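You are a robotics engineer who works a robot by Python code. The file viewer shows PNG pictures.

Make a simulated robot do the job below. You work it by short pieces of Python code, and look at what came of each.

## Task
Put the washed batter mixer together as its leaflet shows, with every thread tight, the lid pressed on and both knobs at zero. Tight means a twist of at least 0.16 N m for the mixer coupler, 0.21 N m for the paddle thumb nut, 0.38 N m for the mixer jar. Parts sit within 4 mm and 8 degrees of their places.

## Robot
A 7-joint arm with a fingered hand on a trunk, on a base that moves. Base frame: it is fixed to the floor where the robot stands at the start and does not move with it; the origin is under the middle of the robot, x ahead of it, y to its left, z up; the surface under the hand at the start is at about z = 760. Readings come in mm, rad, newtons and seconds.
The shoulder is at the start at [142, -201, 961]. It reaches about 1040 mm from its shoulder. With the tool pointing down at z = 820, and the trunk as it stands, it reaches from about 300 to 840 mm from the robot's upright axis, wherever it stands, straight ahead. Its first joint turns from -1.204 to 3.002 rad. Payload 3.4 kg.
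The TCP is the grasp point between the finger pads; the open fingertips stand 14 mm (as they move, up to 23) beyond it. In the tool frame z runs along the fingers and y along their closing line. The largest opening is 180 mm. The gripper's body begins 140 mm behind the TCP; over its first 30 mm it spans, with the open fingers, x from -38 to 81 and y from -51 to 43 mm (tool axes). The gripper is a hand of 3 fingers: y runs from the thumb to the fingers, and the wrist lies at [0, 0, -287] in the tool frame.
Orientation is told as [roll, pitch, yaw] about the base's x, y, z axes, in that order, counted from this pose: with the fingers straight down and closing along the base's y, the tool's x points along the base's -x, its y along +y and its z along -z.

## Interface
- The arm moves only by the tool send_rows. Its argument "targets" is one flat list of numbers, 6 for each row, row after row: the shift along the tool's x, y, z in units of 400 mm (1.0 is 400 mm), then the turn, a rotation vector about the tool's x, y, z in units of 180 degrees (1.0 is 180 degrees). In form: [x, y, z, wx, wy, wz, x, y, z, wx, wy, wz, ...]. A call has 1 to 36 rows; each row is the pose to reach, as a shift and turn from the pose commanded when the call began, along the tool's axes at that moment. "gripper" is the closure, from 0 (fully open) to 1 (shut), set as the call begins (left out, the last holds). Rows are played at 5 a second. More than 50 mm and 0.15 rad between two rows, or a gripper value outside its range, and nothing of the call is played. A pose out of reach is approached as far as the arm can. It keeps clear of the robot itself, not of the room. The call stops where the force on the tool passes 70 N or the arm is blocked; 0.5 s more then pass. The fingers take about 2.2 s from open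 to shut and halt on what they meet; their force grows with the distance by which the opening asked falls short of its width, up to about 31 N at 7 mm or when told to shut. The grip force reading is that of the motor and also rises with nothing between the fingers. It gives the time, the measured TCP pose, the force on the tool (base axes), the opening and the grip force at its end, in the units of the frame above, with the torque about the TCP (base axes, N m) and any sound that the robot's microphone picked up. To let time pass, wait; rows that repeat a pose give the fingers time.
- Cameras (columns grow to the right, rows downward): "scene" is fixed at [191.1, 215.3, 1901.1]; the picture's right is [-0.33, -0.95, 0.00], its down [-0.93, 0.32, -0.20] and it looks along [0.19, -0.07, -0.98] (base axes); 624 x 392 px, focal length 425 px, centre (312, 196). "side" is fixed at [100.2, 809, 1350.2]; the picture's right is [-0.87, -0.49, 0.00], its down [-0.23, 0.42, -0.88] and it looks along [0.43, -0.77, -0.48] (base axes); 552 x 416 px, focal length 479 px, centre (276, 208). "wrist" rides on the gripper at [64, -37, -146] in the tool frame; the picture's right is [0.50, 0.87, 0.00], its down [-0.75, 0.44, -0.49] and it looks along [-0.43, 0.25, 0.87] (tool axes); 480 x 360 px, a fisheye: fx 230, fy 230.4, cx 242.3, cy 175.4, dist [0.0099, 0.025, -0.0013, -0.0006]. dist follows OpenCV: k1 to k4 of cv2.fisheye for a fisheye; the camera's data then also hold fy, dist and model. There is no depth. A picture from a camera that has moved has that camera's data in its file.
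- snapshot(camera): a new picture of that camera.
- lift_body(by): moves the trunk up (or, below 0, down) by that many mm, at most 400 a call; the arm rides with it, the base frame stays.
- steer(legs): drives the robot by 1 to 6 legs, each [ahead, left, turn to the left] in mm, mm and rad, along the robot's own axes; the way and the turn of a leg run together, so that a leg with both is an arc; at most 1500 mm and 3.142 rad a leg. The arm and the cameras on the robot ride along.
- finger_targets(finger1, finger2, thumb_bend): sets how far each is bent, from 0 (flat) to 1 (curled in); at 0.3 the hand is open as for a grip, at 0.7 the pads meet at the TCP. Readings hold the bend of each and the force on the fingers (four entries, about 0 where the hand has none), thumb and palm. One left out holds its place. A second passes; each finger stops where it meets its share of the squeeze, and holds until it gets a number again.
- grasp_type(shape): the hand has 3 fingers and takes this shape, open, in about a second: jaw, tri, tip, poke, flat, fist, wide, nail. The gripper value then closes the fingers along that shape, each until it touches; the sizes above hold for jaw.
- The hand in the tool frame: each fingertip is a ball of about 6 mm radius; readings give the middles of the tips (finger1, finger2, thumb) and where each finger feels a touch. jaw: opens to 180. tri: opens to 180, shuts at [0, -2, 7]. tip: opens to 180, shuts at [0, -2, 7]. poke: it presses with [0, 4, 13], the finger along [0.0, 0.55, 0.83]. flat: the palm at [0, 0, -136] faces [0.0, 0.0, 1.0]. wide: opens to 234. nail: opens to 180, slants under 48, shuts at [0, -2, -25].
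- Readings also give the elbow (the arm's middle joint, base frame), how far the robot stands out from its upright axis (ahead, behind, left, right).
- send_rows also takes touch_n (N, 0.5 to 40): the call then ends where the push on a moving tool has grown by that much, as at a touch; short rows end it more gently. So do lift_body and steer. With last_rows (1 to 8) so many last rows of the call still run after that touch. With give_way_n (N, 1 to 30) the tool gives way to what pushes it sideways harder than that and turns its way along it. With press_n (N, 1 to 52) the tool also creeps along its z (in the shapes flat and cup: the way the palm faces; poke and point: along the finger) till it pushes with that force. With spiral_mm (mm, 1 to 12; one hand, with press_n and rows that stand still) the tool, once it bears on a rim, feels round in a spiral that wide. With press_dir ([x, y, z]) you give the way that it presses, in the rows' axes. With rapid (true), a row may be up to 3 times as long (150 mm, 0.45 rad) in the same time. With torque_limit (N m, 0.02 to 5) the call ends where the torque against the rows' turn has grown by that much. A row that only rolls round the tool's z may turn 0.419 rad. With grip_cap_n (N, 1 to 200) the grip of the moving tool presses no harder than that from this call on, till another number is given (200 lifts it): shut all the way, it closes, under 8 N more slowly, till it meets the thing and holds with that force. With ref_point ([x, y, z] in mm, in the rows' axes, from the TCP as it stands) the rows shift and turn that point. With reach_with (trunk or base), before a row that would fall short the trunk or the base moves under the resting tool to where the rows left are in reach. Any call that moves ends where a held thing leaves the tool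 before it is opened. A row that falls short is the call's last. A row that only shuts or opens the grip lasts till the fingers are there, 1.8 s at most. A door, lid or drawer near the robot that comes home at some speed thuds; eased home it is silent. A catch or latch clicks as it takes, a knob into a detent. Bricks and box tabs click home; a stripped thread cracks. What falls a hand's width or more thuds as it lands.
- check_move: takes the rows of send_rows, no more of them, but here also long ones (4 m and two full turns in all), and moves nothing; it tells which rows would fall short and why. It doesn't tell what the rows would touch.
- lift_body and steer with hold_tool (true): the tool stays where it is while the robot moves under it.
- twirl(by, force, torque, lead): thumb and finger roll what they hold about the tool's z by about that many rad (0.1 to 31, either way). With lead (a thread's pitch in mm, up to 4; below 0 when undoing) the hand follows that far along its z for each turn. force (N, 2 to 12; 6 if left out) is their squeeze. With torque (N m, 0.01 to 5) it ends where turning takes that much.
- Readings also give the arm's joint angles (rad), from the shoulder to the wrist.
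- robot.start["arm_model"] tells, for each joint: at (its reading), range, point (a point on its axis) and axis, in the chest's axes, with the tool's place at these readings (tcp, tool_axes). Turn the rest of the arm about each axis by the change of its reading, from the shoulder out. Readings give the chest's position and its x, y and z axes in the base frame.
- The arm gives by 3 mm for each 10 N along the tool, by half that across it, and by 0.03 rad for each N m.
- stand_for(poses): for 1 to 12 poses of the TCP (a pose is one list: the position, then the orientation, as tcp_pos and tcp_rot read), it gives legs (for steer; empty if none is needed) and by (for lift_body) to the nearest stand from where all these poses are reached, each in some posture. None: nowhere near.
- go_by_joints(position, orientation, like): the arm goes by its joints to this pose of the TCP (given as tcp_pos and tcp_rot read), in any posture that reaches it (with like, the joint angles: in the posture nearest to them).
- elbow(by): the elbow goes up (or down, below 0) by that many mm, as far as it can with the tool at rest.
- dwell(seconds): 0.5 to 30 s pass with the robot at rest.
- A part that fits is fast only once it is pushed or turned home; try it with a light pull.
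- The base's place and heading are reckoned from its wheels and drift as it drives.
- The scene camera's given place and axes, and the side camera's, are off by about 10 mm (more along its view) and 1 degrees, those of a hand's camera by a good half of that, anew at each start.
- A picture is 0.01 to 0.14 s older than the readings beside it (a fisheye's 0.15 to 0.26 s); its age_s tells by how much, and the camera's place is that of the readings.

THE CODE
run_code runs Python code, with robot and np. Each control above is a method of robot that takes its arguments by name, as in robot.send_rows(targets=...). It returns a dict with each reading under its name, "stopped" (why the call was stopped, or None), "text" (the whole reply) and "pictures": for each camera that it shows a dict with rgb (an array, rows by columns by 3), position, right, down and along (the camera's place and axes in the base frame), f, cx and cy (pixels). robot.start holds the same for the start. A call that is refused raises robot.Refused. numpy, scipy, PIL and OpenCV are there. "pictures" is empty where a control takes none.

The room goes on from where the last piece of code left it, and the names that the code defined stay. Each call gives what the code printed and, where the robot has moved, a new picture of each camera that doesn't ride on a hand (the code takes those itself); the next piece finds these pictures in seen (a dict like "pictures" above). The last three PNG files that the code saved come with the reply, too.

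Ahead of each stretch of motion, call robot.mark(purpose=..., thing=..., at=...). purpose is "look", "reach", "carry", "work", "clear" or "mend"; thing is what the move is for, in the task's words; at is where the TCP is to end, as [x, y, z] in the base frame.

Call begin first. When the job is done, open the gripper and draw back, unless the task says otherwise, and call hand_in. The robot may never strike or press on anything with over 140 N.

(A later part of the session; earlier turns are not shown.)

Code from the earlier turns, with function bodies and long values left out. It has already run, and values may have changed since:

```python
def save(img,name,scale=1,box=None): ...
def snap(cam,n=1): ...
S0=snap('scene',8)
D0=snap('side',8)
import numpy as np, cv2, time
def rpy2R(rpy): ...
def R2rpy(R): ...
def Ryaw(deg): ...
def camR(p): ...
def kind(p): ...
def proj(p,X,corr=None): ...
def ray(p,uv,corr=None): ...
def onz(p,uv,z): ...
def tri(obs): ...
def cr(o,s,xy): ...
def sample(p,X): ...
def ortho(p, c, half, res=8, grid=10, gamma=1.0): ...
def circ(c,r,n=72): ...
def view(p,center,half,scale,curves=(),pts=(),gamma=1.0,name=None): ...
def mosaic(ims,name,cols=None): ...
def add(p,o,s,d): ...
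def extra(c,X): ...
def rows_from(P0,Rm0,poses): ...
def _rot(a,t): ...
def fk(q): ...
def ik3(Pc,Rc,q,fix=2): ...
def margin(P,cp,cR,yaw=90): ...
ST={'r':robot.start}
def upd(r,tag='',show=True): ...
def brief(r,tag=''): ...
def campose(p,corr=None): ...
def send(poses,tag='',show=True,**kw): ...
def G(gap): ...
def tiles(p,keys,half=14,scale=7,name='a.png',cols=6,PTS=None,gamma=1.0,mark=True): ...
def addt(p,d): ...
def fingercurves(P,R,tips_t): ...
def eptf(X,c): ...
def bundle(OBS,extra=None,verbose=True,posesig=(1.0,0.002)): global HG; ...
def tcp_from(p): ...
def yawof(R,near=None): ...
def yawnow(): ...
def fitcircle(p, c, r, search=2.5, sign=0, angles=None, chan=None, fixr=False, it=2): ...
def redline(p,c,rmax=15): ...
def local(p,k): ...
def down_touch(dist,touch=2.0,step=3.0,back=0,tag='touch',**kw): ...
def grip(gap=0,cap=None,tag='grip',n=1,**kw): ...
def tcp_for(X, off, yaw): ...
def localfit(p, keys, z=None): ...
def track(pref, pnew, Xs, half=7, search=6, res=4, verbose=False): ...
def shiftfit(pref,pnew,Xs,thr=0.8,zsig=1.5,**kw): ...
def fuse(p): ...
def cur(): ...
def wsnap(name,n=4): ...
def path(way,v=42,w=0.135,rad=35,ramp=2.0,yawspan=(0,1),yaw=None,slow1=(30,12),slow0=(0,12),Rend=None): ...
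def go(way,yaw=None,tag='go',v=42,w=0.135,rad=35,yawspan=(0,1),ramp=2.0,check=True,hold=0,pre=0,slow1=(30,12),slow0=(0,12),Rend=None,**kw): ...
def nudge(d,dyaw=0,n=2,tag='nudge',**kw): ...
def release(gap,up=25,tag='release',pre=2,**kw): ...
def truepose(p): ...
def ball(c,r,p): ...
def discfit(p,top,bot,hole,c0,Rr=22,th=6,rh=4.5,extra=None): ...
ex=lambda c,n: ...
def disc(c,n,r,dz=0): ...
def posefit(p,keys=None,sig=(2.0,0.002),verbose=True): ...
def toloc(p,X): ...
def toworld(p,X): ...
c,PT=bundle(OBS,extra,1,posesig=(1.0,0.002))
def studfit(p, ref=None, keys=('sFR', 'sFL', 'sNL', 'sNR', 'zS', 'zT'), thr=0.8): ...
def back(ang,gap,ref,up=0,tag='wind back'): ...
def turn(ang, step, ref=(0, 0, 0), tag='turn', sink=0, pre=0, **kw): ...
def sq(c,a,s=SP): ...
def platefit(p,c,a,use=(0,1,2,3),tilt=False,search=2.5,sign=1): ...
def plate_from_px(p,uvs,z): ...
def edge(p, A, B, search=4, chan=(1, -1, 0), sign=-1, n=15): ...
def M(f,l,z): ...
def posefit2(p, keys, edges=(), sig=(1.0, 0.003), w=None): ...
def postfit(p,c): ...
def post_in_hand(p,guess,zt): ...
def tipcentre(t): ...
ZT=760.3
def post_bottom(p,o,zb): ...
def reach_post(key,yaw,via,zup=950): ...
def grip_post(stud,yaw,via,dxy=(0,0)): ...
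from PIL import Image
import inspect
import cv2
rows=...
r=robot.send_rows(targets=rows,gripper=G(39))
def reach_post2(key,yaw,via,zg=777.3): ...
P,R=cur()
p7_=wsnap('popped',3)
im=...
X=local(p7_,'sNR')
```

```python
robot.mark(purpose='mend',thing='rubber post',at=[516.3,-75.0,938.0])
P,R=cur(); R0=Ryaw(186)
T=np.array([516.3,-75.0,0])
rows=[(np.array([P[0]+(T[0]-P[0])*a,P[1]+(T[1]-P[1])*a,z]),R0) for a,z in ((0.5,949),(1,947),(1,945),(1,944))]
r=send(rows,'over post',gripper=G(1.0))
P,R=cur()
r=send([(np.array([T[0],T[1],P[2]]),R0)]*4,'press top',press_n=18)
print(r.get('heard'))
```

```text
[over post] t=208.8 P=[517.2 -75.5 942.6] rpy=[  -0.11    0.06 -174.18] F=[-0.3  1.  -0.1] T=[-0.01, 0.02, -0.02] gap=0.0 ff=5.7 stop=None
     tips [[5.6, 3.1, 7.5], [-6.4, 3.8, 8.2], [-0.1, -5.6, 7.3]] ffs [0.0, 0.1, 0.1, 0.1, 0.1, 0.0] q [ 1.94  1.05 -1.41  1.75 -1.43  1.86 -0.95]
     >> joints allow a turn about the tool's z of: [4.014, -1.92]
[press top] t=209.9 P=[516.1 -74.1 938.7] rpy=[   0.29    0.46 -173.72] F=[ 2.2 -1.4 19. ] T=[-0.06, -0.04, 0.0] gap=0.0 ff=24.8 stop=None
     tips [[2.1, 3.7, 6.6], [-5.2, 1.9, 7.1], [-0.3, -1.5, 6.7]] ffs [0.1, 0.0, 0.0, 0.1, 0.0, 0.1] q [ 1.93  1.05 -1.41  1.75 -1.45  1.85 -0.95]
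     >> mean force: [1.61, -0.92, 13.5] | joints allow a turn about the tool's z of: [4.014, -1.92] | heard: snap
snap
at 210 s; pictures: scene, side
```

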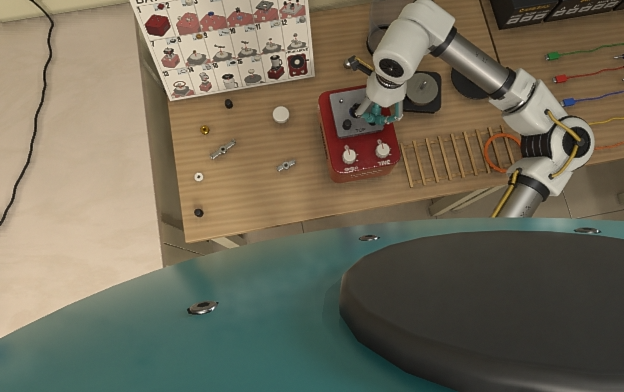

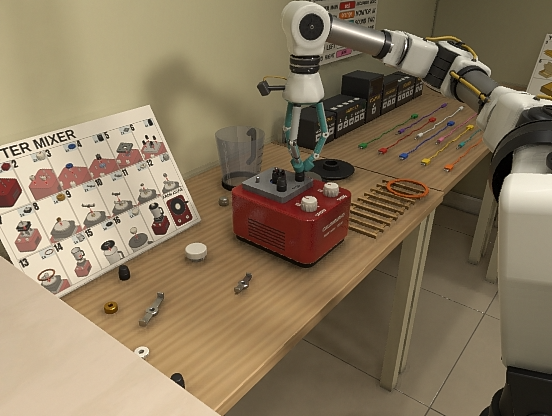

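```python
X=PT['p1']; robot.mark(purpose='reach',thing='rubber post',at=[float(X[0]),float(X[1]),777.3])
P,R=cur()
r=go([(P[0],P[1],965),(620,100,965),(X[0]-8,X[1]-8,860),(X[0],X[1],815),(X[0],X[1],781)],yaw=267,rad=(16,70,45,20),slow0=(14,12),yawspan=(0.1,0.8),gripper=G(39),tag='to p1')
print(r.get('heard'))
rp1=wsnap('r_p1',3); P,R=cur()
k,rr,q=fitcircle(rp1,(X[0],X[1],785),7.7,search=3,sign=0,it=3); o=(k-P)@R; print('post',k,rr,q,o)
Image.fromarray(rp1['rgb']).resize((1440,1080),Image.BICUBIC).save('a.png')
```

```text
[to p1] t=214.7 P=[742.1 253.2 773.4] rpy=[ 0.46 -0.23 93.05] F=[-0.9  0.9  5.9] T=[-0.01, 0.02, 0.01] gap=38.3 ff=0.1 stop=None
     tips [[23.2, 12.3, 7.5], [-22.1, 13.0, 6.8], [0.1, -26.0, 6.9]] ffs [2.4, 1.9, 0.0, 0.0, 1.0, 0.0] q [ 1.76 -0.06 -1.65  0.46 -1.51  1.53  0.46]
     >> touch: [[22.9, 11.5, 15.1], [-23.1, 11.9, 15.2], [1.3, -26.9, 14.2]] | joints allow a turn about the tool's z of: [2.443, -3.316]
None
r_p1 tcp [742.52 253.19 773.81] rpy [ -0.33   0.12 -92.94]
post [742.27 254.43 785.  ] 7.722831088699837 (45, 72, 0.3) [ -1.28   0.25 -11.18]
at 215 s; pictures: scene, side, a.png
```

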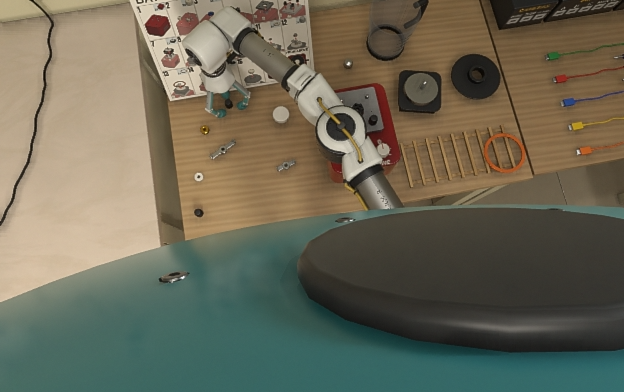

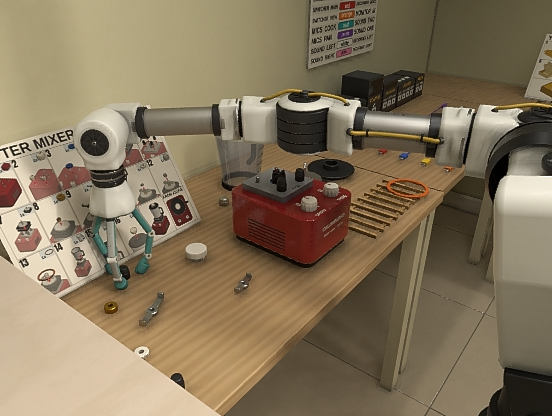

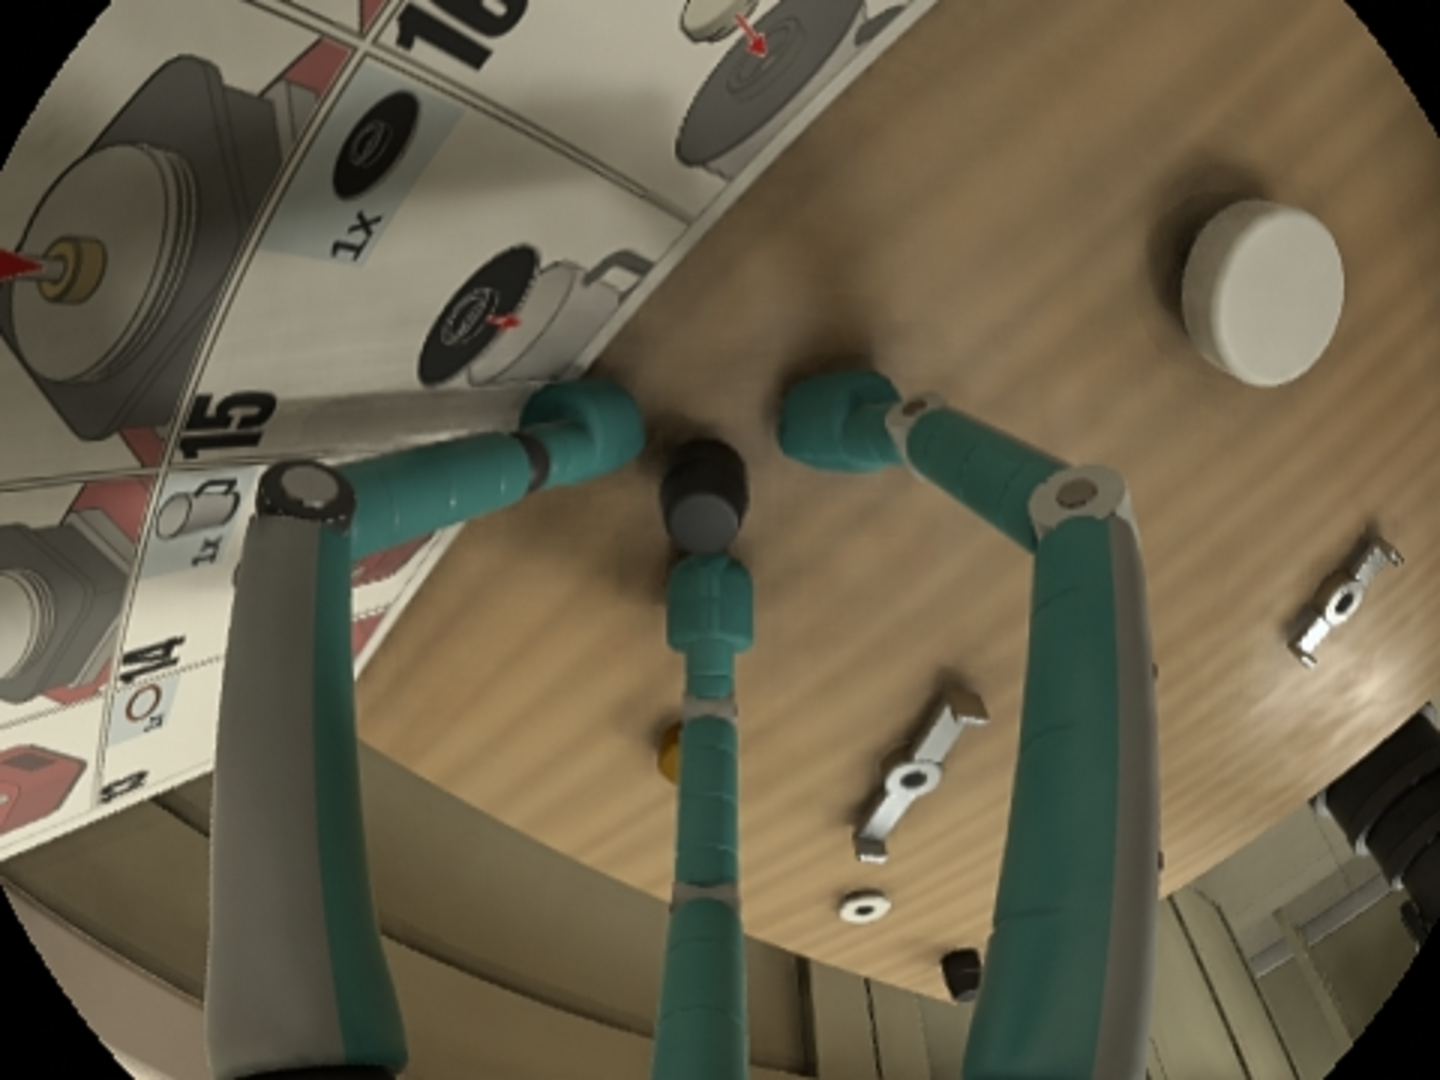

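```python
R0=np.diag([-1.,1,-1]); ST['yaw']=93
print(yawnow(),cur())
import types
used=set()
def names(co):
    s=set(co.co_names)
    for c_ in co.co_consts:
        if isinstance(c_,types.CodeType): s|=names(c_)
    return s
import dis
def gl(co):
    s={i.argval for i in dis.get_instructions(co) if i.opname=='LOAD_GLOBAL'}
    for c_ in co.co_consts:
        if isinstance(c_,types.CodeType): s|=gl(c_)
    return s
for n_,f_ in list(globals().items()):
    if isinstance(f_,types.FunctionType) and f_.__code__.co_filename.startswith('code'):
        used|=gl(f_.__code__)
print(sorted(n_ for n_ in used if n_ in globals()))
s_=snap('scene',3); d_=snap('side',3)
A_=np.hstack([S0['rgb'][0:130,120:330],s_['rgb'][0:130,120:330]]); B_=np.hstack([D0['rgb'][90:310,0:210],d_['rgb'][90:310,0:210]])
Image.fromarray(np.vstack([A_,B_])).resize((1260,1050),Image.BICUBIC).save('a.png')
```

```text
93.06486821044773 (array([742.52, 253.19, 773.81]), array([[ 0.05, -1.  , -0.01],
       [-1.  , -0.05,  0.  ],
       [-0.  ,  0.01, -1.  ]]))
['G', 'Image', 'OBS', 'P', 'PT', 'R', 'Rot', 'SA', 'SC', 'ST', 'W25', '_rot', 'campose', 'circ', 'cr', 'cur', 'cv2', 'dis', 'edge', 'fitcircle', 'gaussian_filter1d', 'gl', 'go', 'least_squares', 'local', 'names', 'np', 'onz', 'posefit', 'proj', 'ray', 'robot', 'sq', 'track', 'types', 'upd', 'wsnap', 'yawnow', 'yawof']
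at 215 s; pictures: a.png
```

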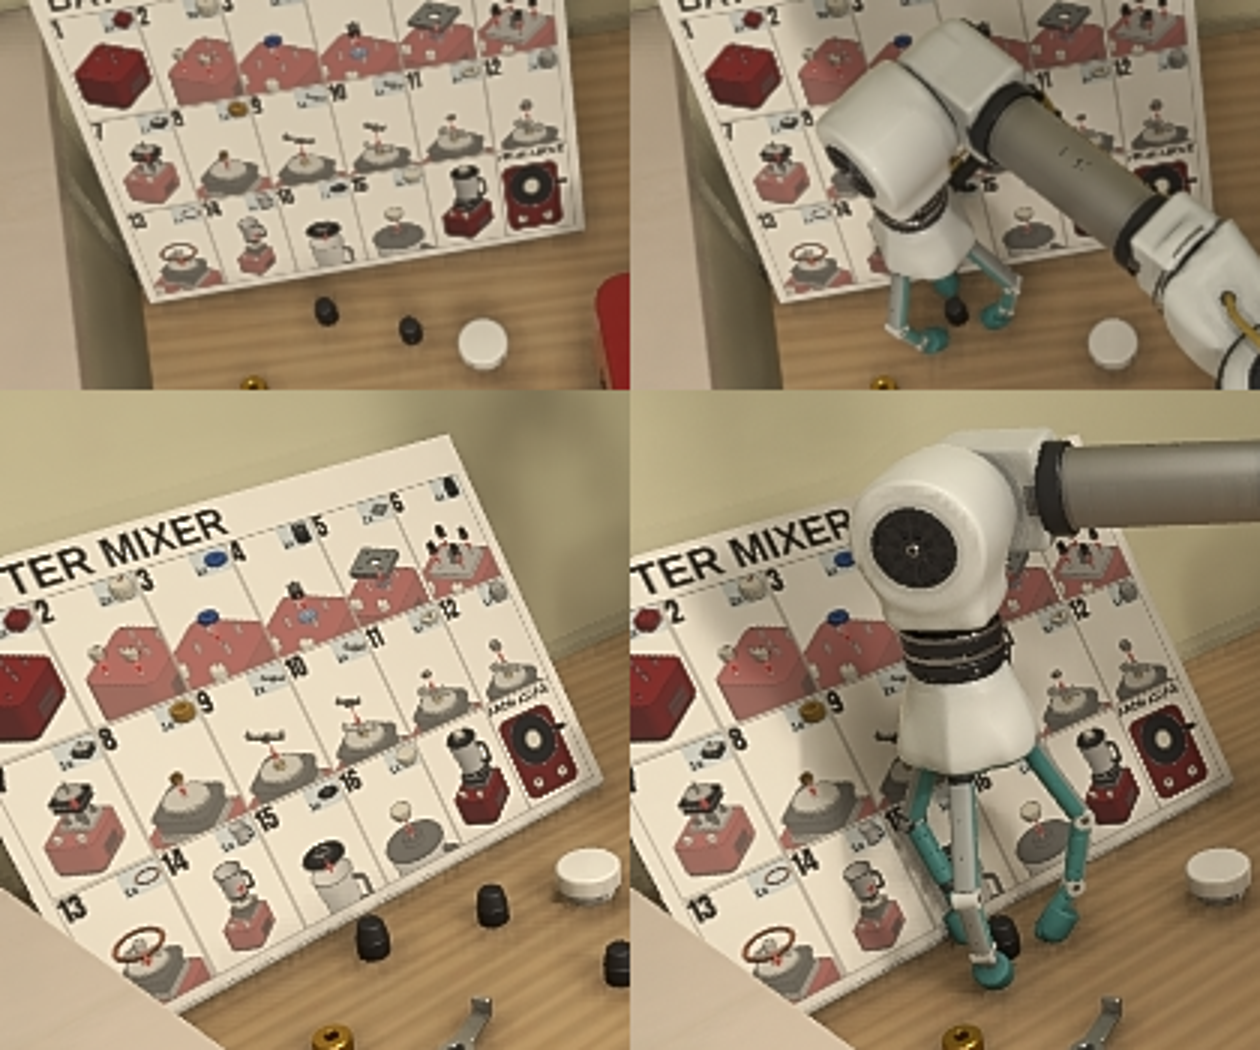

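```python
used=set()
for n_,f_ in list(globals().items()):
    if isinstance(f_,types.FunctionType) and f_.__globals__ is globals(): used|=gl(f_.__code__)
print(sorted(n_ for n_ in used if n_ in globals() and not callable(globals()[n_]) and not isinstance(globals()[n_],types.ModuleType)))
def sag():
    F=ST['r']['force']; return 0.48*F[2] if F[2]>2.5 else 0.
P,R=cur()
tgt=np.array([742.27,254.43,777.3+sag()])-Ryaw(93)@np.array([-0.3,2.0,0])
r=send([(tgt,Ryaw(93))]*2,'centre')
r=grip(0,cap=20)
robot.mark(purpose='carry',thing='rubber post',at=[592,-19.5,932])
r=go([(tgt[0],tgt[1],810),(722,205,865)],yaw=93,rad=(25,),slow0=(8,10),slow1=(0,12),tag='lift')
L1=wsnap('L1',4)
Image.fromarray(L1['rgb']).resize((1440,1080),Image.BICUBIC).save('a.png')
```

```text
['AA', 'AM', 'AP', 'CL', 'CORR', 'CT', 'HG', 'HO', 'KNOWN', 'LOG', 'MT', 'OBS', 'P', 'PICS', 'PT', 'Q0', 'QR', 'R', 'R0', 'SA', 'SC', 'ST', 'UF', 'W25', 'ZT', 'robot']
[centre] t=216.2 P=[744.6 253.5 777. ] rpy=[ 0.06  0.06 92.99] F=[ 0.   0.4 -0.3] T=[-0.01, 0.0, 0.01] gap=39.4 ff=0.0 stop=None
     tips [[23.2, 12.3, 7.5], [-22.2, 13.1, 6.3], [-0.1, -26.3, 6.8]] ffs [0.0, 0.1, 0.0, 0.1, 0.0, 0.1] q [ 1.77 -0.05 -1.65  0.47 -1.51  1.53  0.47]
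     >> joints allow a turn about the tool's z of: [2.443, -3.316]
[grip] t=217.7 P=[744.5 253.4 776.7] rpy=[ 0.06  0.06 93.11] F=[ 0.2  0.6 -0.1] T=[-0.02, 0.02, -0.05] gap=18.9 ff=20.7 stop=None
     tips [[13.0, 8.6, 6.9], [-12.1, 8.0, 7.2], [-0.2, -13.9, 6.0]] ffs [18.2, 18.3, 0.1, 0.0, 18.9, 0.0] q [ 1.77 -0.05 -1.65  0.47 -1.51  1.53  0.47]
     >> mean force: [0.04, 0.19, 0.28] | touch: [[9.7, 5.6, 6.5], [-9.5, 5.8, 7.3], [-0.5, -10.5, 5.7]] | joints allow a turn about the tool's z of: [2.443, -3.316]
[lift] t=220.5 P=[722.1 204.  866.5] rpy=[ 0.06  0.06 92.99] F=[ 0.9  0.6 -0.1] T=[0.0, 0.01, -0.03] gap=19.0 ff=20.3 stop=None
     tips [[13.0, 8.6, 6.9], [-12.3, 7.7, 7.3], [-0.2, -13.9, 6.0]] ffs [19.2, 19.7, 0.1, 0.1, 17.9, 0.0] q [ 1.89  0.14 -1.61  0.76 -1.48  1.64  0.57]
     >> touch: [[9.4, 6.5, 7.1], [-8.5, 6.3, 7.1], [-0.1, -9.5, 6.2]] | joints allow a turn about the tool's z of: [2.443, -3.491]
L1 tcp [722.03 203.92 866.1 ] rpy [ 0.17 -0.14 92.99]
at 221 s; pictures: scene, side, a.png
```

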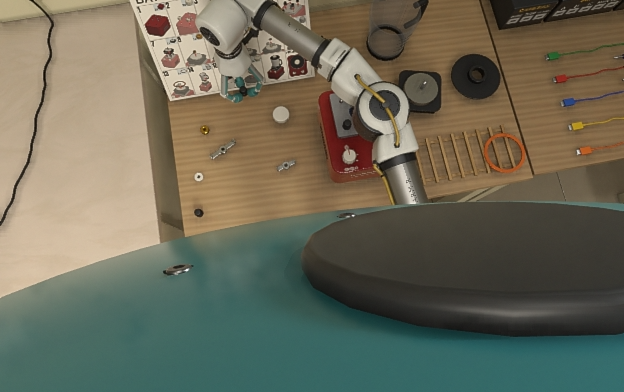

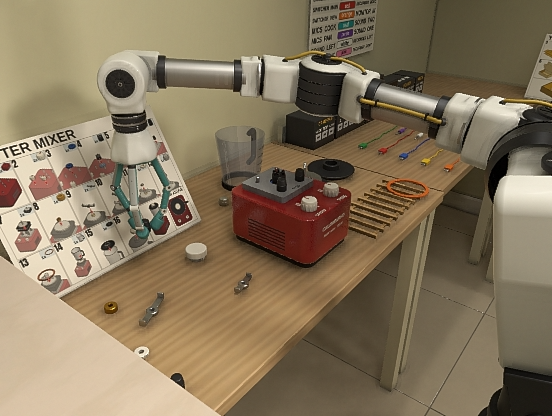

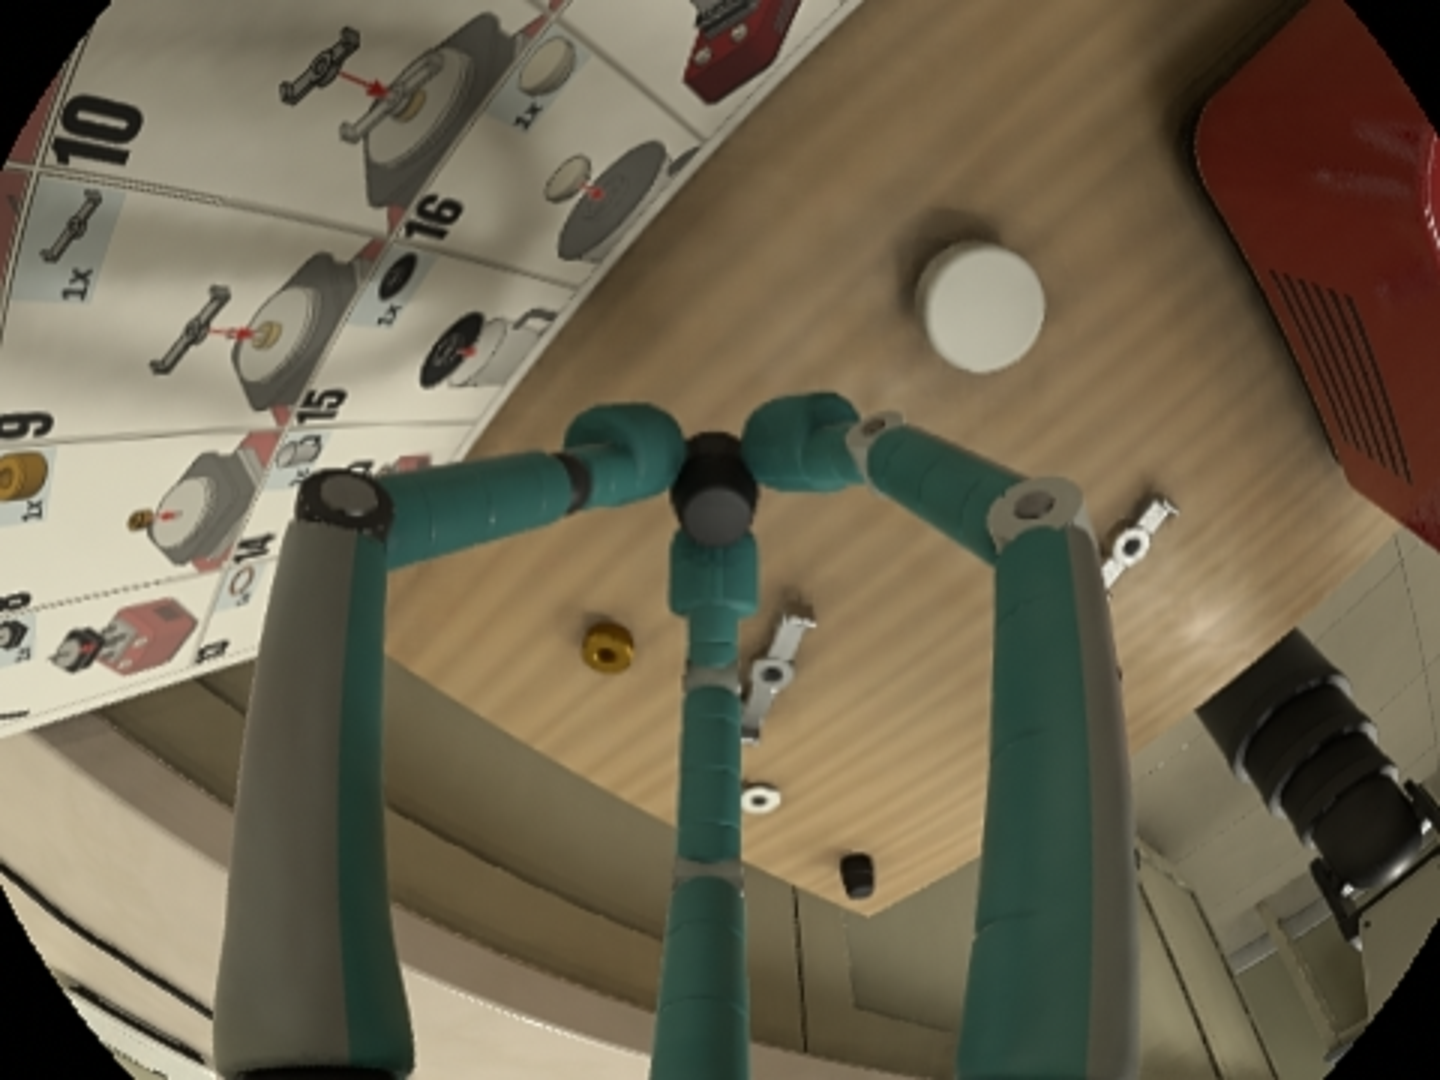

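```python
def leaf(p,lean,u0,u1,v0,v1,res=0.2):
    A=np.array([825,422,760.3]);B=np.array([756,-4,760.3]); u=(B-A)/np.linalg.norm(B-A); n=np.array([-u[1],u[0],0]); 
    if n[0]<0:n=-n
    v=n*np.sin(np.radians(lean))+np.array([0,0,1])*np.cos(np.radians(lean))
    U,V=np.meshgrid(np.arange(u0,u1,res),np.arange(v1,v0,-res))
    Xs=A+U[...,None]*u+V[...,None]*v
    uv=np.asarray(proj(p,Xs.reshape(-1,3))).reshape(U.shape+(2,)).astype(np.float32)
    return cv2.remap(p['rgb'],uv[...,0],uv[...,1],cv2.INTER_CUBIC)
Image.fromarray(leaf(L1,28,60,340,0,220,0.2)).save('a.png')
import copy
pih=post_in_hand
P,R=L1['tcp'],L1['Rt']
for zt in (-8.3,):
    k,rr,qq=fitcircle(L1,P+R@np.array([0,1,zt]),7.7,search=2.5,sign=0,it=3); print((k-P)@R,rr,qq)
```

```text
[ 0.43  2.75 -8.3 ] 7.47066216781507 (44, 72, 0.23)
at 221 s; pictures: a.png
```

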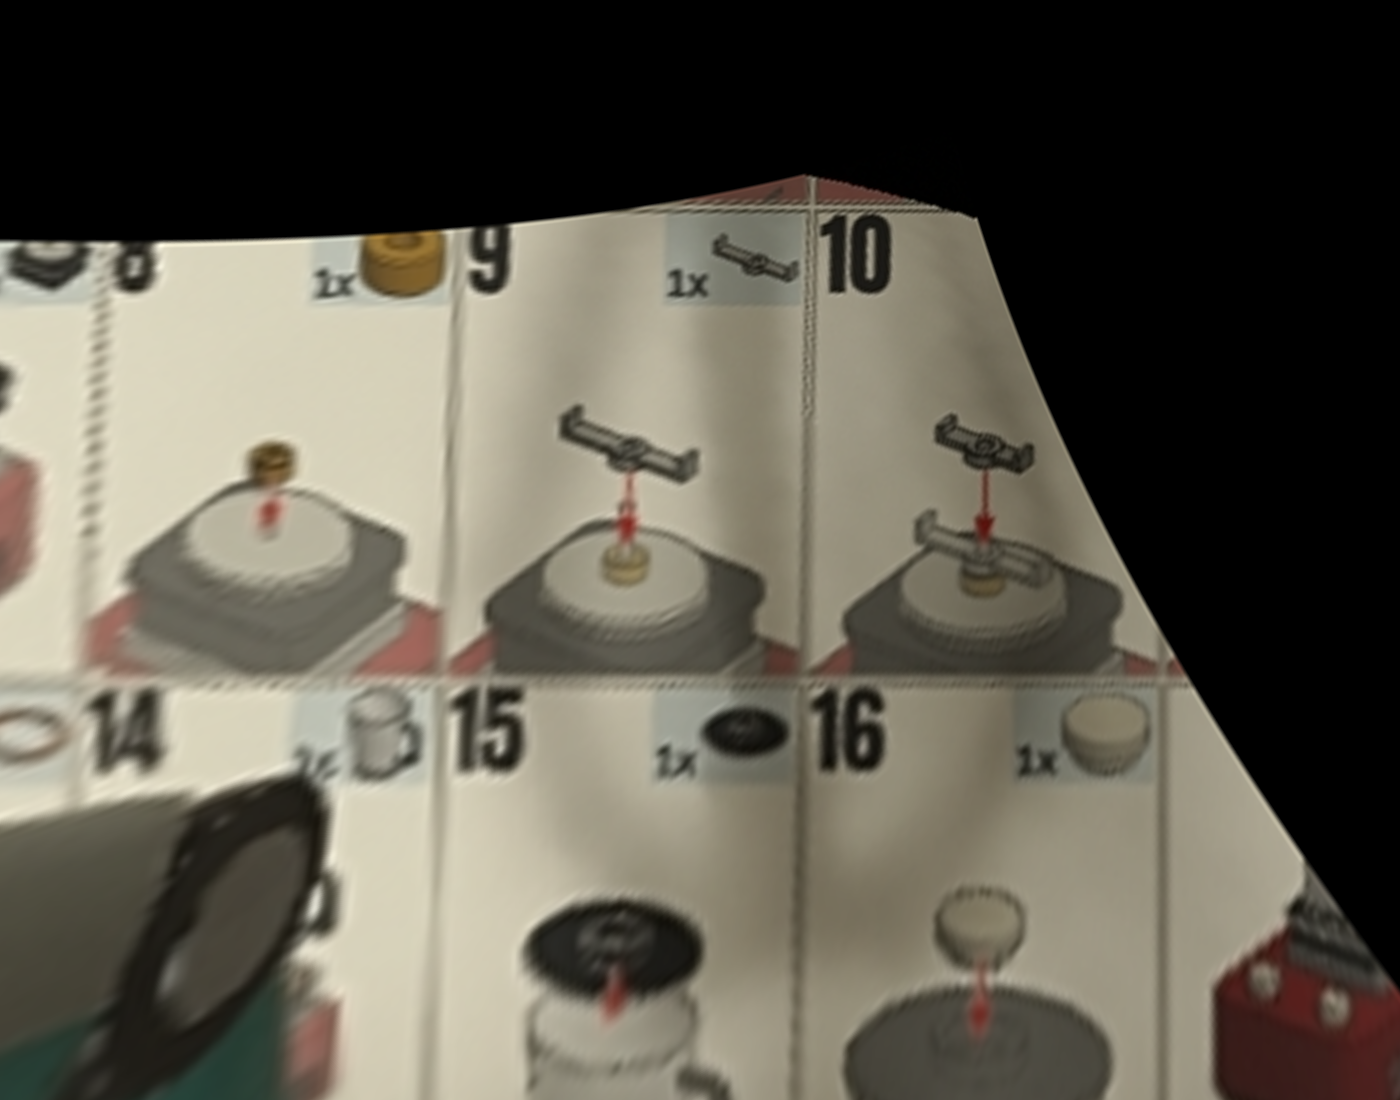

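```python
o3=np.array([0.2,2.0,16.4]); Tg=PT['sFL']+np.array([0,0,7])-Ryaw(126)@o3
robot.mark(purpose='carry',thing='rubber post',at=[float(x) for x in Tg])
r=go([(665,105,962),(Tg[0],Tg[1],962),Tg],yaw=126,rad=(60,25),yawspan=(0,0.8),slow1=(15,10),tag='to sFL')
h3=wsnap('h_sFL',3)
Image.fromarray(h3['rgb']).resize((960,720),Image.BICUBIC).save('b.png')
tiles(h3,['sFR','motor','zS','zT','nut','cap'])
```

```text
[to sFL] t=223.3 P=[592.1 -17.5 933. ] rpy=[  0.11   0.23 125.65] F=[ 0.5  0.  -0.2] T=[0.01, -0.01, 0.02] gap=19.6 ff=19.7 stop=None
     tips [[12.2, 8.1, 6.8], [-12.3, 7.7, 7.3], [-0.2, -13.9, 6.0]] ffs [20.0, 20.1, 0.0, 0.0, 17.4, 0.1] q [ 1.98  0.81 -1.51  1.5  -1.45  1.79  0.08]
     >> touch: [[9.7, 7.3, 6.8], [-9.0, 5.8, 6.3], [-0.1, -10.1, 6.5]] | joints allow a turn about the tool's z of: [2.967, -2.967]
h_sFL tcp [592.13 -17.07 932.73] rpy [  0.16   0.1  125.77]
at 223 s; pictures: scene, side, b.png, a.png
```

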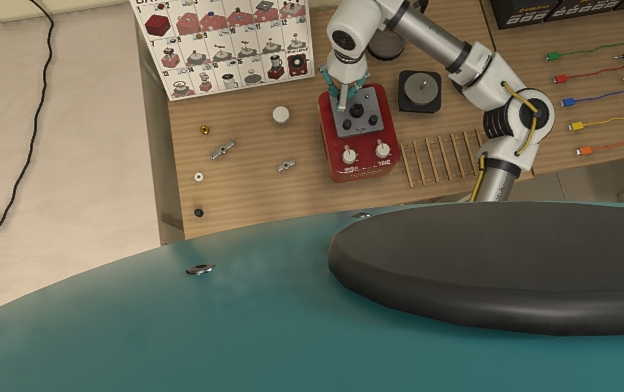

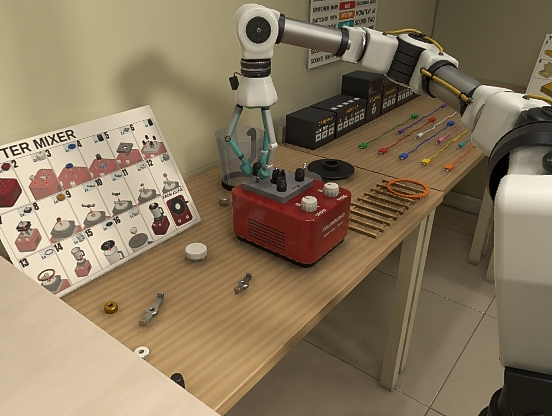

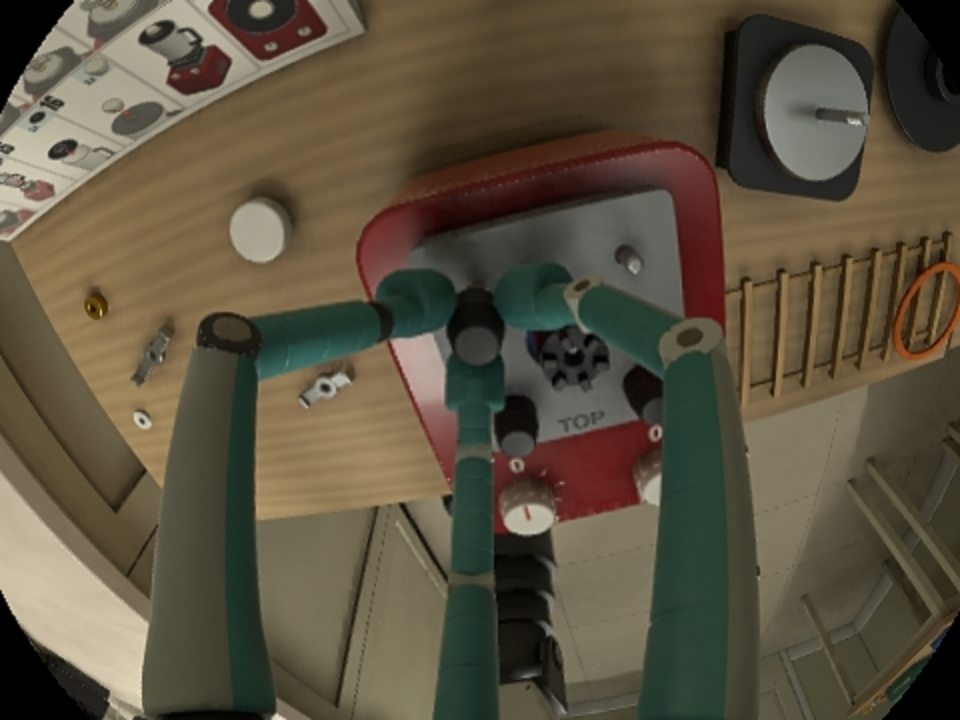

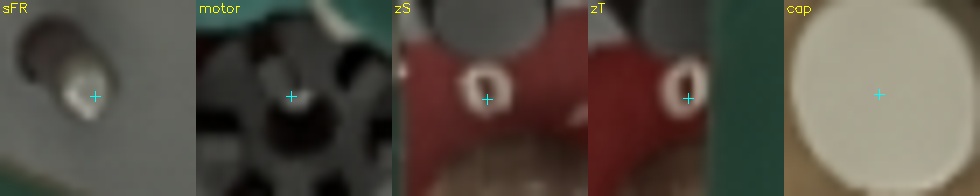

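```python
addt(h3,dict(sFR=(88,93),zS=(487,88),zT=(686,87),cap=(877,91)))
PT['tNL']=np.array([525.85,-9.2,923.9])
tiles(h3,['tNL','padS','brass','washer','jshaft'])
```

```text
at 223 s; pictures: a.png
```

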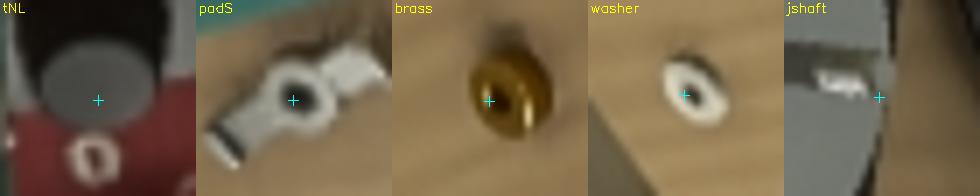

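```python
addt(h3,dict(tNL=(96,84),padS=(299,97),brass=(501,99),washer=(693,93)))
posefit(h3,sig=(2.0,0.003))
P,R=cur()
k,rr,qq=fitcircle(h3,P+R@np.array([0,1,-8.6]),7.7,search=2.5,sign=0,it=3); print((k-P)@R,rr,qq)
print(local(h3,'sFL'), local(h3,'sFL')-(P+R@np.array([0.2,1.8,16.4])))
im=view(h3,(240,168),32,10,gamma=0.5,curves=[circ(P+R@np.array([0.2,1.8,16.4]),10.3),circ(P+R@np.array([0.2,1.8,-8.6]),7.8),circ(P+R@np.array([0.2,1.8,0]),10.3),circ(local(h3,'sFL'),4)],name='a.png')
```

```text
h_sFL D [ 0.03  0.23 -2.62] [-0.09 -0.    0.15] {'sFR': 0.7, 'zS': 0.11, 'zT': 0.28, 'cap': 1.22, 'brass': 0.34, 'washer': 0.21, 'padS': 0.28, 'tNL': 0.53}
[-0.17  2.6  -8.6 ] 7.5714995940376 (53, 72, 0.11)
[591.68 -19.33 907.54] [ 0.92 -1.   -8.8 ]
a.png origin (208, 136) scale 10
at 223 s; pictures: a.png
```

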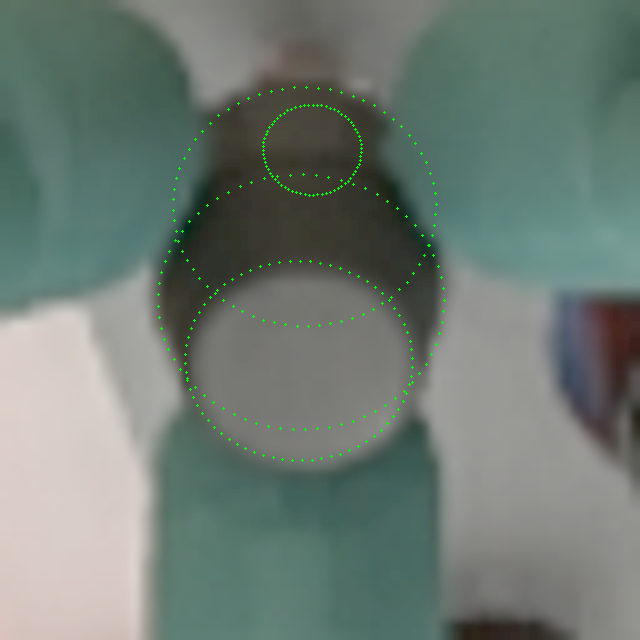

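```python
def seat_post(dxy,zseat,press=16):
    P,R=cur(); robot.mark(purpose='work',thing='rubber post',at=[float(P[0]+dxy[0]),float(P[1]+dxy[1]),float(zseat)])
    Rr=Ryaw(round(yawnow()))
    zs=np.linspace(P[2],zseat-2,6)[1:]
    r=send([(np.array([P[0]+dxy[0],P[1]+dxy[1],z]),Rr) for z in zs],'lower',touch_n=3)
    P2,R2=cur()
    if P2[2]<zseat+5 and not r.get('heard'):
        r=robot.send_rows(targets=[0.]*6*4,press_n=press); upd(r,'press')
    print(r.get('heard'))
    return r
r=seat_post((0.6,-0.95),912.6)
```

```text
[lower] t=225.2 P=[592.5 -18.9 915.4] rpy=[  0.34   0.11 126.11] F=[-1.8 -0.9  1.7] T=[-0.06, 0.07, 0.0] gap=19.3 ff=20.3 stop=stopped in row 5: the force on the tool changed by as much as was asked; the commanded pose now lies on the row's line, as far along as the tool got
     tips [[13.3, 8.3, 6.5], [-12.3, 7.7, 7.3], [-0.2, -13.9, 6.0]] ffs [21.1, 21.3, 0.1, 0.0, 16.0, 0.1] q [ 1.95  0.82 -1.52  1.51 -1.46  1.76  0.07]
     >> touch: [[9.4, 7.5, 7.1], [-8.7, 6.1, 7.1], [0.4, -10.9, 6.1]] | joints allow a turn about the tool's z of: [2.967, -2.967] | heard: snap | stopped in row 5: the force on the tool changed by as much as was asked; the commanded pose now lies on the row's line, as far along as the tool got
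snap
at 225 s; pictures: scene, side
```

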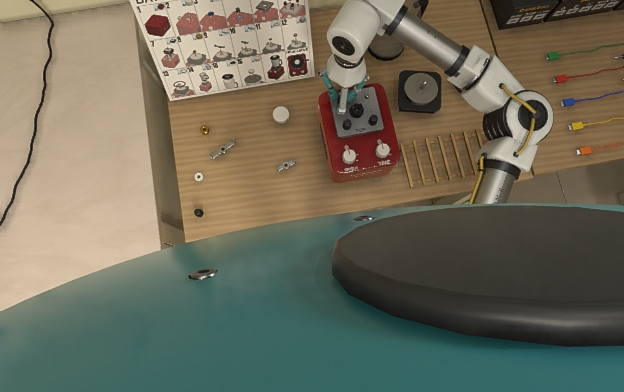

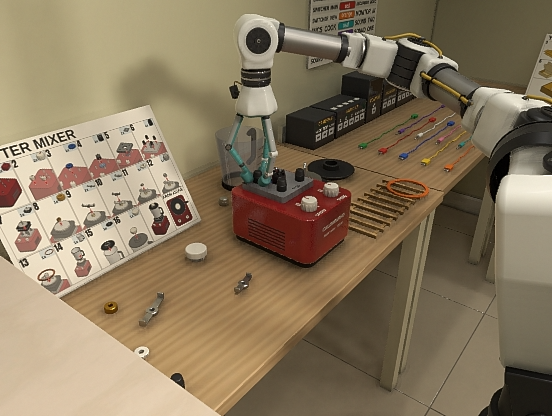

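```python
X=PT['p4']; P,R=cur()
tg=X-Ryaw(111)@np.array([0,1.5,0])
robot.mark(purpose='reach',thing='rubber post',at=[float(tg[0]),float(tg[1]),777.0])
r=go([(P[0],P[1],955),(545,190,955),(tg[0],tg[1],850),(tg[0],tg[1],777.5)],yaw=111,pre=3,rad=(14,70,45),slow0=(14,10),yawspan=(0.15,0.8),gripper=G(39),tag='to p4')
print(r.get('heard'))
rp4=wsnap('r_p4',3); P,R=cur()
k,rr,q=fitcircle(rp4,(X[0],X[1],785),7.7,search=3,sign=0,it=3); o=(k-P)@R; print('post',k,rr,q,o)
Image.fromarray(rp4['rgb']).resize((960,720),Image.BICUBIC).save('a.png')
```

```text
[to p4] t=232.0 P=[476.6 421.9 777.5] rpy=[ -0.4    0.23 110.98] F=[0.3 0.4 0. ] T=[0.0, -0.01, 0.0] gap=38.9 ff=0.1 stop=None
     tips [[22.3, 14.0, 6.3], [-22.2, 12.5, 7.5], [0.4, -26.3, 7.2]] ffs [0.1, 0.1, 0.0, 0.0, 0.0, 0.0] q [ 1.82 -0.1  -1.66  1.31 -1.52  1.49  1.04]
     >> joints allow a turn about the tool's z of: [1.92, -4.014]
None
r_p4 tcp [476.56 421.48 777.63] rpy [ -0.36   0.12 111.02]
post [471.13 421.88 785.  ] 7.80054219354668 (44, 72, 0.31) [-2.31  4.88 -7.41]
at 232 s; pictures: scene, side, a.png
```

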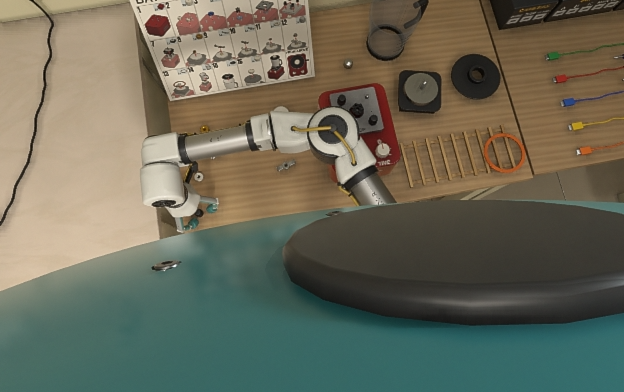

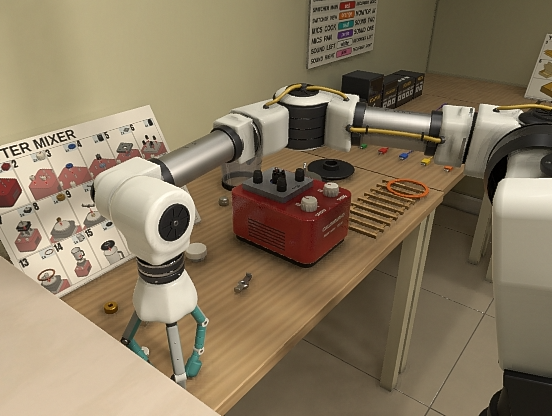

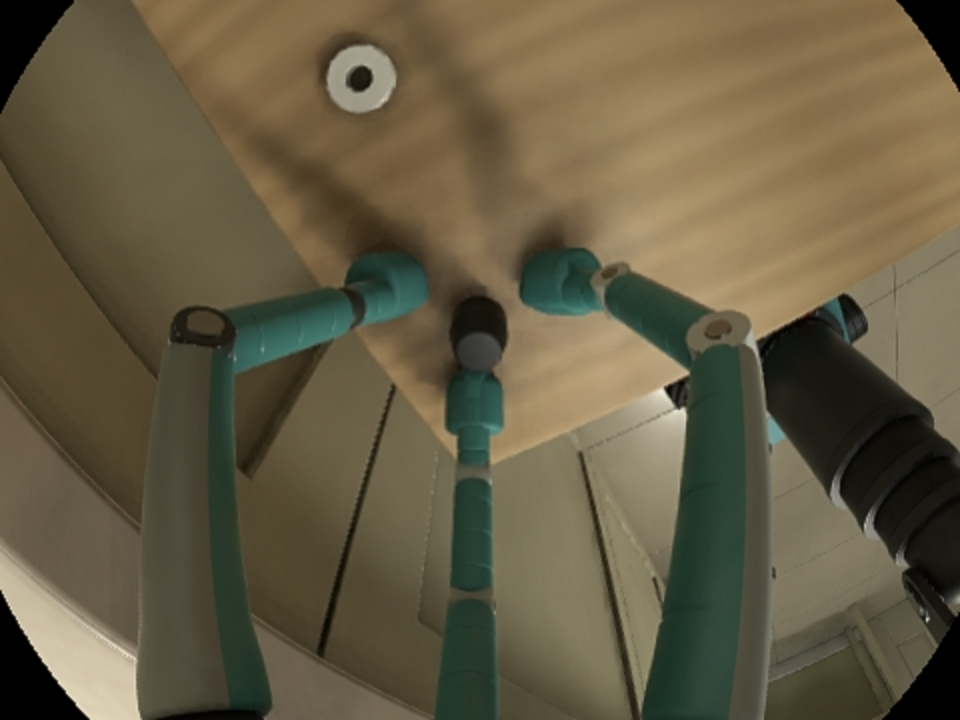

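```python
P,R=cur()
tgt=np.array([k[0],k[1],777.0])-Ryaw(111)@np.array([-0.2,1.8,0])
r=send([(tgt,Ryaw(111))]*2,'centre',gripper=G(30))
r=grip(0,cap=20)
zg=cur()[0][2]
o4=np.array([0.2,2.0,zg-ZT]); Tg=PT['sFR']+np.array([0,0,7])-Ryaw(156)@o4
robot.mark(purpose='carry',thing='rubber post',at=[float(x) for x in Tg])
r=go([(tgt[0],tgt[1],850),(540,170,972),(Tg[0],Tg[1],966),Tg],yaw=156,rad=(50,70,25),slow0=(8,10),yawspan=(0.1,0.8),slow1=(15,10),tag='to sFR')
h4=wsnap('h_sFR',3)
Image.fromarray(h4['rgb']).resize((960,720),Image.BICUBIC).save('b.png')
PT['tNR']=PT['sNR']+np.array([0,0,13.7]);PT['tFL']=PT['sFL']+np.array([0,0,13.7])
tiles(h4,['tFL','tNL','motor','zS','zT','cap','padS','brass','washer','nut'])
```

```text
[centre] t=233.1 P=[473.4 422.2 776.4] rpy=[  0.06  -0.17 110.98] F=[ 0.2  0.1 -0.4] T=[0.01, -0.01, -0.01] gap=29.6 ff=0.1 stop=None
     tips [[19.3, 11.5, 7.4], [-19.5, 10.0, 6.7], [0.0, -21.7, 8.8]] ffs [0.0, 0.0, 0.0, 0.0, 0.0, 0.0] q [ 1.81 -0.1  -1.66  1.31 -1.51  1.49  1.04]
     >> joints allow a turn about the tool's z of: [1.92, -4.014]
[grip] t=234.6 P=[473.4 422.2 776.3] rpy=[  0.06  -0.17 110.98] F=[0.4 0.  0.8] T=[-0.02, 0.01, -0.01] gap=16.6 ff=15.9 stop=None
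     tips [[14.3, 8.5, 6.2], [-13.3, 7.3, 6.9], [-0.4, -12.0, 6.4]] ffs [14.5, 14.8, 0.1, 0.0, 15.1, 0.0] q [ 1.81 -0.1  -1.66  1.31 -1.51  1.49  1.04]
     >> mean force: [0.12, 0.03, 0.04] | touch: [[10.3, 7.4, 6.9], [-10.4, 5.9, 7.7], [-0.4, -8.9, 7.2]] | joints allow a turn about the tool's z of: [1.92, -4.014]
[to sFR] t=239.6 P=[579.1 -82.3 934.7] rpy=[  0.34   0.4  155.96] F=[-0.4 -0.1 -0.5] T=[0.01, 0.03, -0.01] gap=16.9 ff=19.9 stop=None
     tips [[14.3, 8.5, 6.2], [-11.9, 8.6, 6.9], [-0.2, -11.4, 5.7]] ffs [19.8, 20.3, 0.0, 0.1, 18.1, 0.0] q [ 2.    0.95 -1.54  1.53 -1.46  1.8  -0.55]
     >> touch: [[10.7, 7.1, 7.0], [-9.1, 6.5, 6.4], [0.0, -7.9, 5.1]] | joints allow a turn about the tool's z of: [3.491, -2.443]
h_sFR tcp [578.56 -82.18 934.57] rpy [  0.31   0.29 155.79]
at 240 s; pictures: scene, side, b.png, a.png
```

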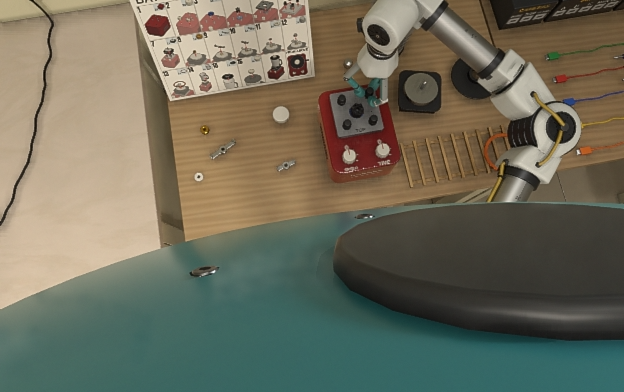

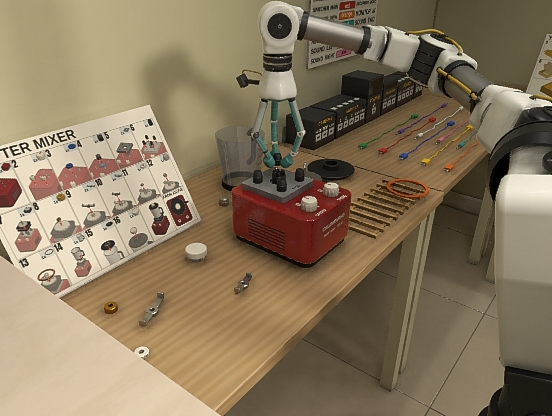

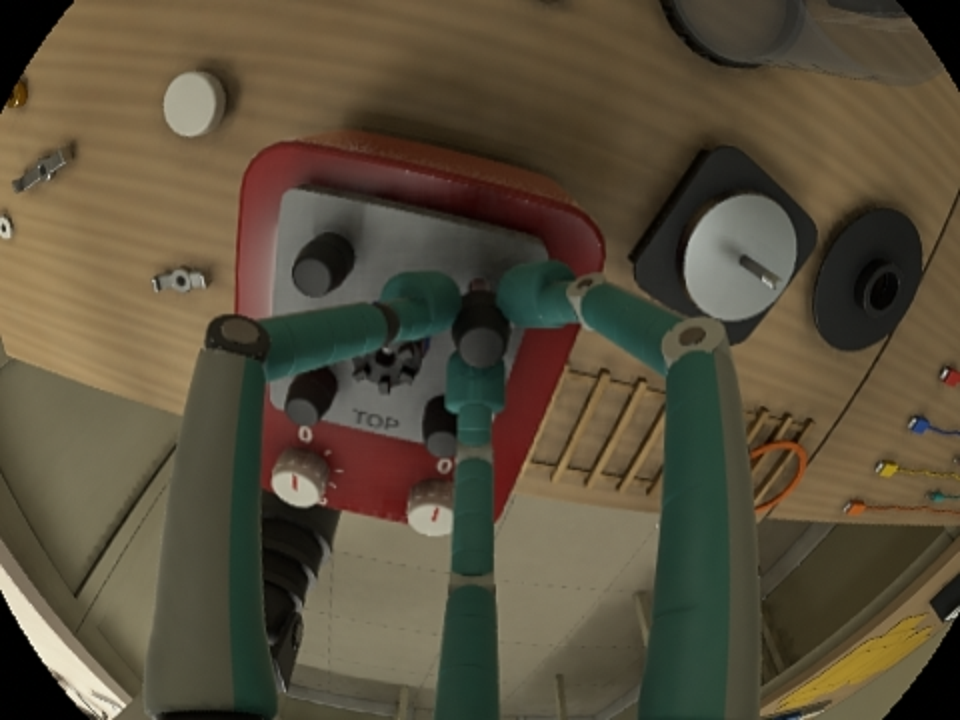

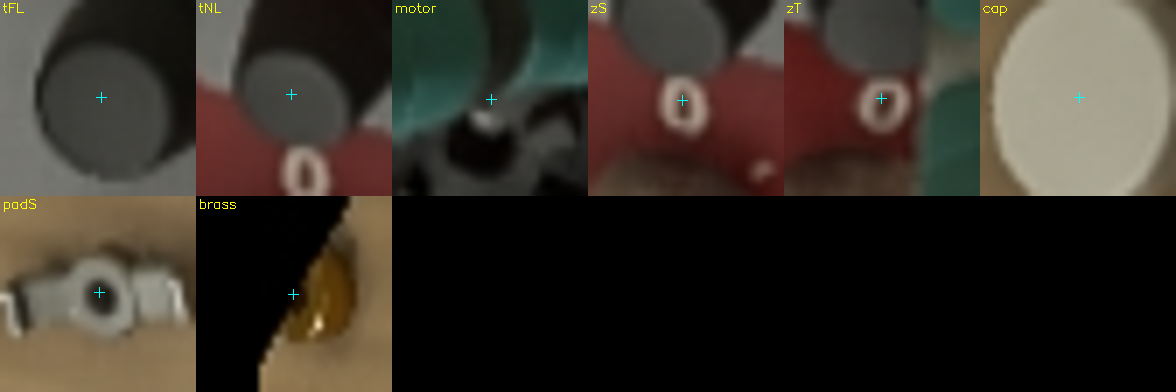

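```python
addt(h4,dict(tFL=(105,112),tNL=(295,100),zS=(684,104),zT=(884,103),cap=(1081,101),padS=(101,296)))
posefit(h4,sig=(2.0,0.003))
P,R=cur()
k,rr,qq=fitcircle(h4,P+R@np.array([0,1,-9]),7.7,search=2.5,sign=0,it=3); print((k-P)@R,rr,qq)
ob=np.array([0.2,2.4,16.0])
print(local(h4,'sFR'), local(h4,'sFR')-(P+R@ob))
im=view(h4,(240,168),32,10,gamma=0.5,curves=[circ(P+R@ob,10.3),circ(P+R@(ob-[0,0,25]),7.8),circ(P+R@(ob-[0,0,16]),10.3),circ(local(h4,'sFR')-[0,0,11.4],4)],name='a.png')
```

```text
h_sFR D [-1.36 -0.31 -0.14] [ 0.   -0.11 -0.05] {'zS': 0.24, 'zT': 0.21, 'cap': 0.12, 'padS': 0.06, 'tNL': 0.22, 'tFL': 0.47}
[ 0.22  4.31 -8.98] 7.8754497916752255 (53, 72, 0.11)
[579.78 -84.83 909.92] [ 1.98 -0.27 -8.67]
a.png origin (208, 136) scale 10
at 240 s; pictures: a.png
```

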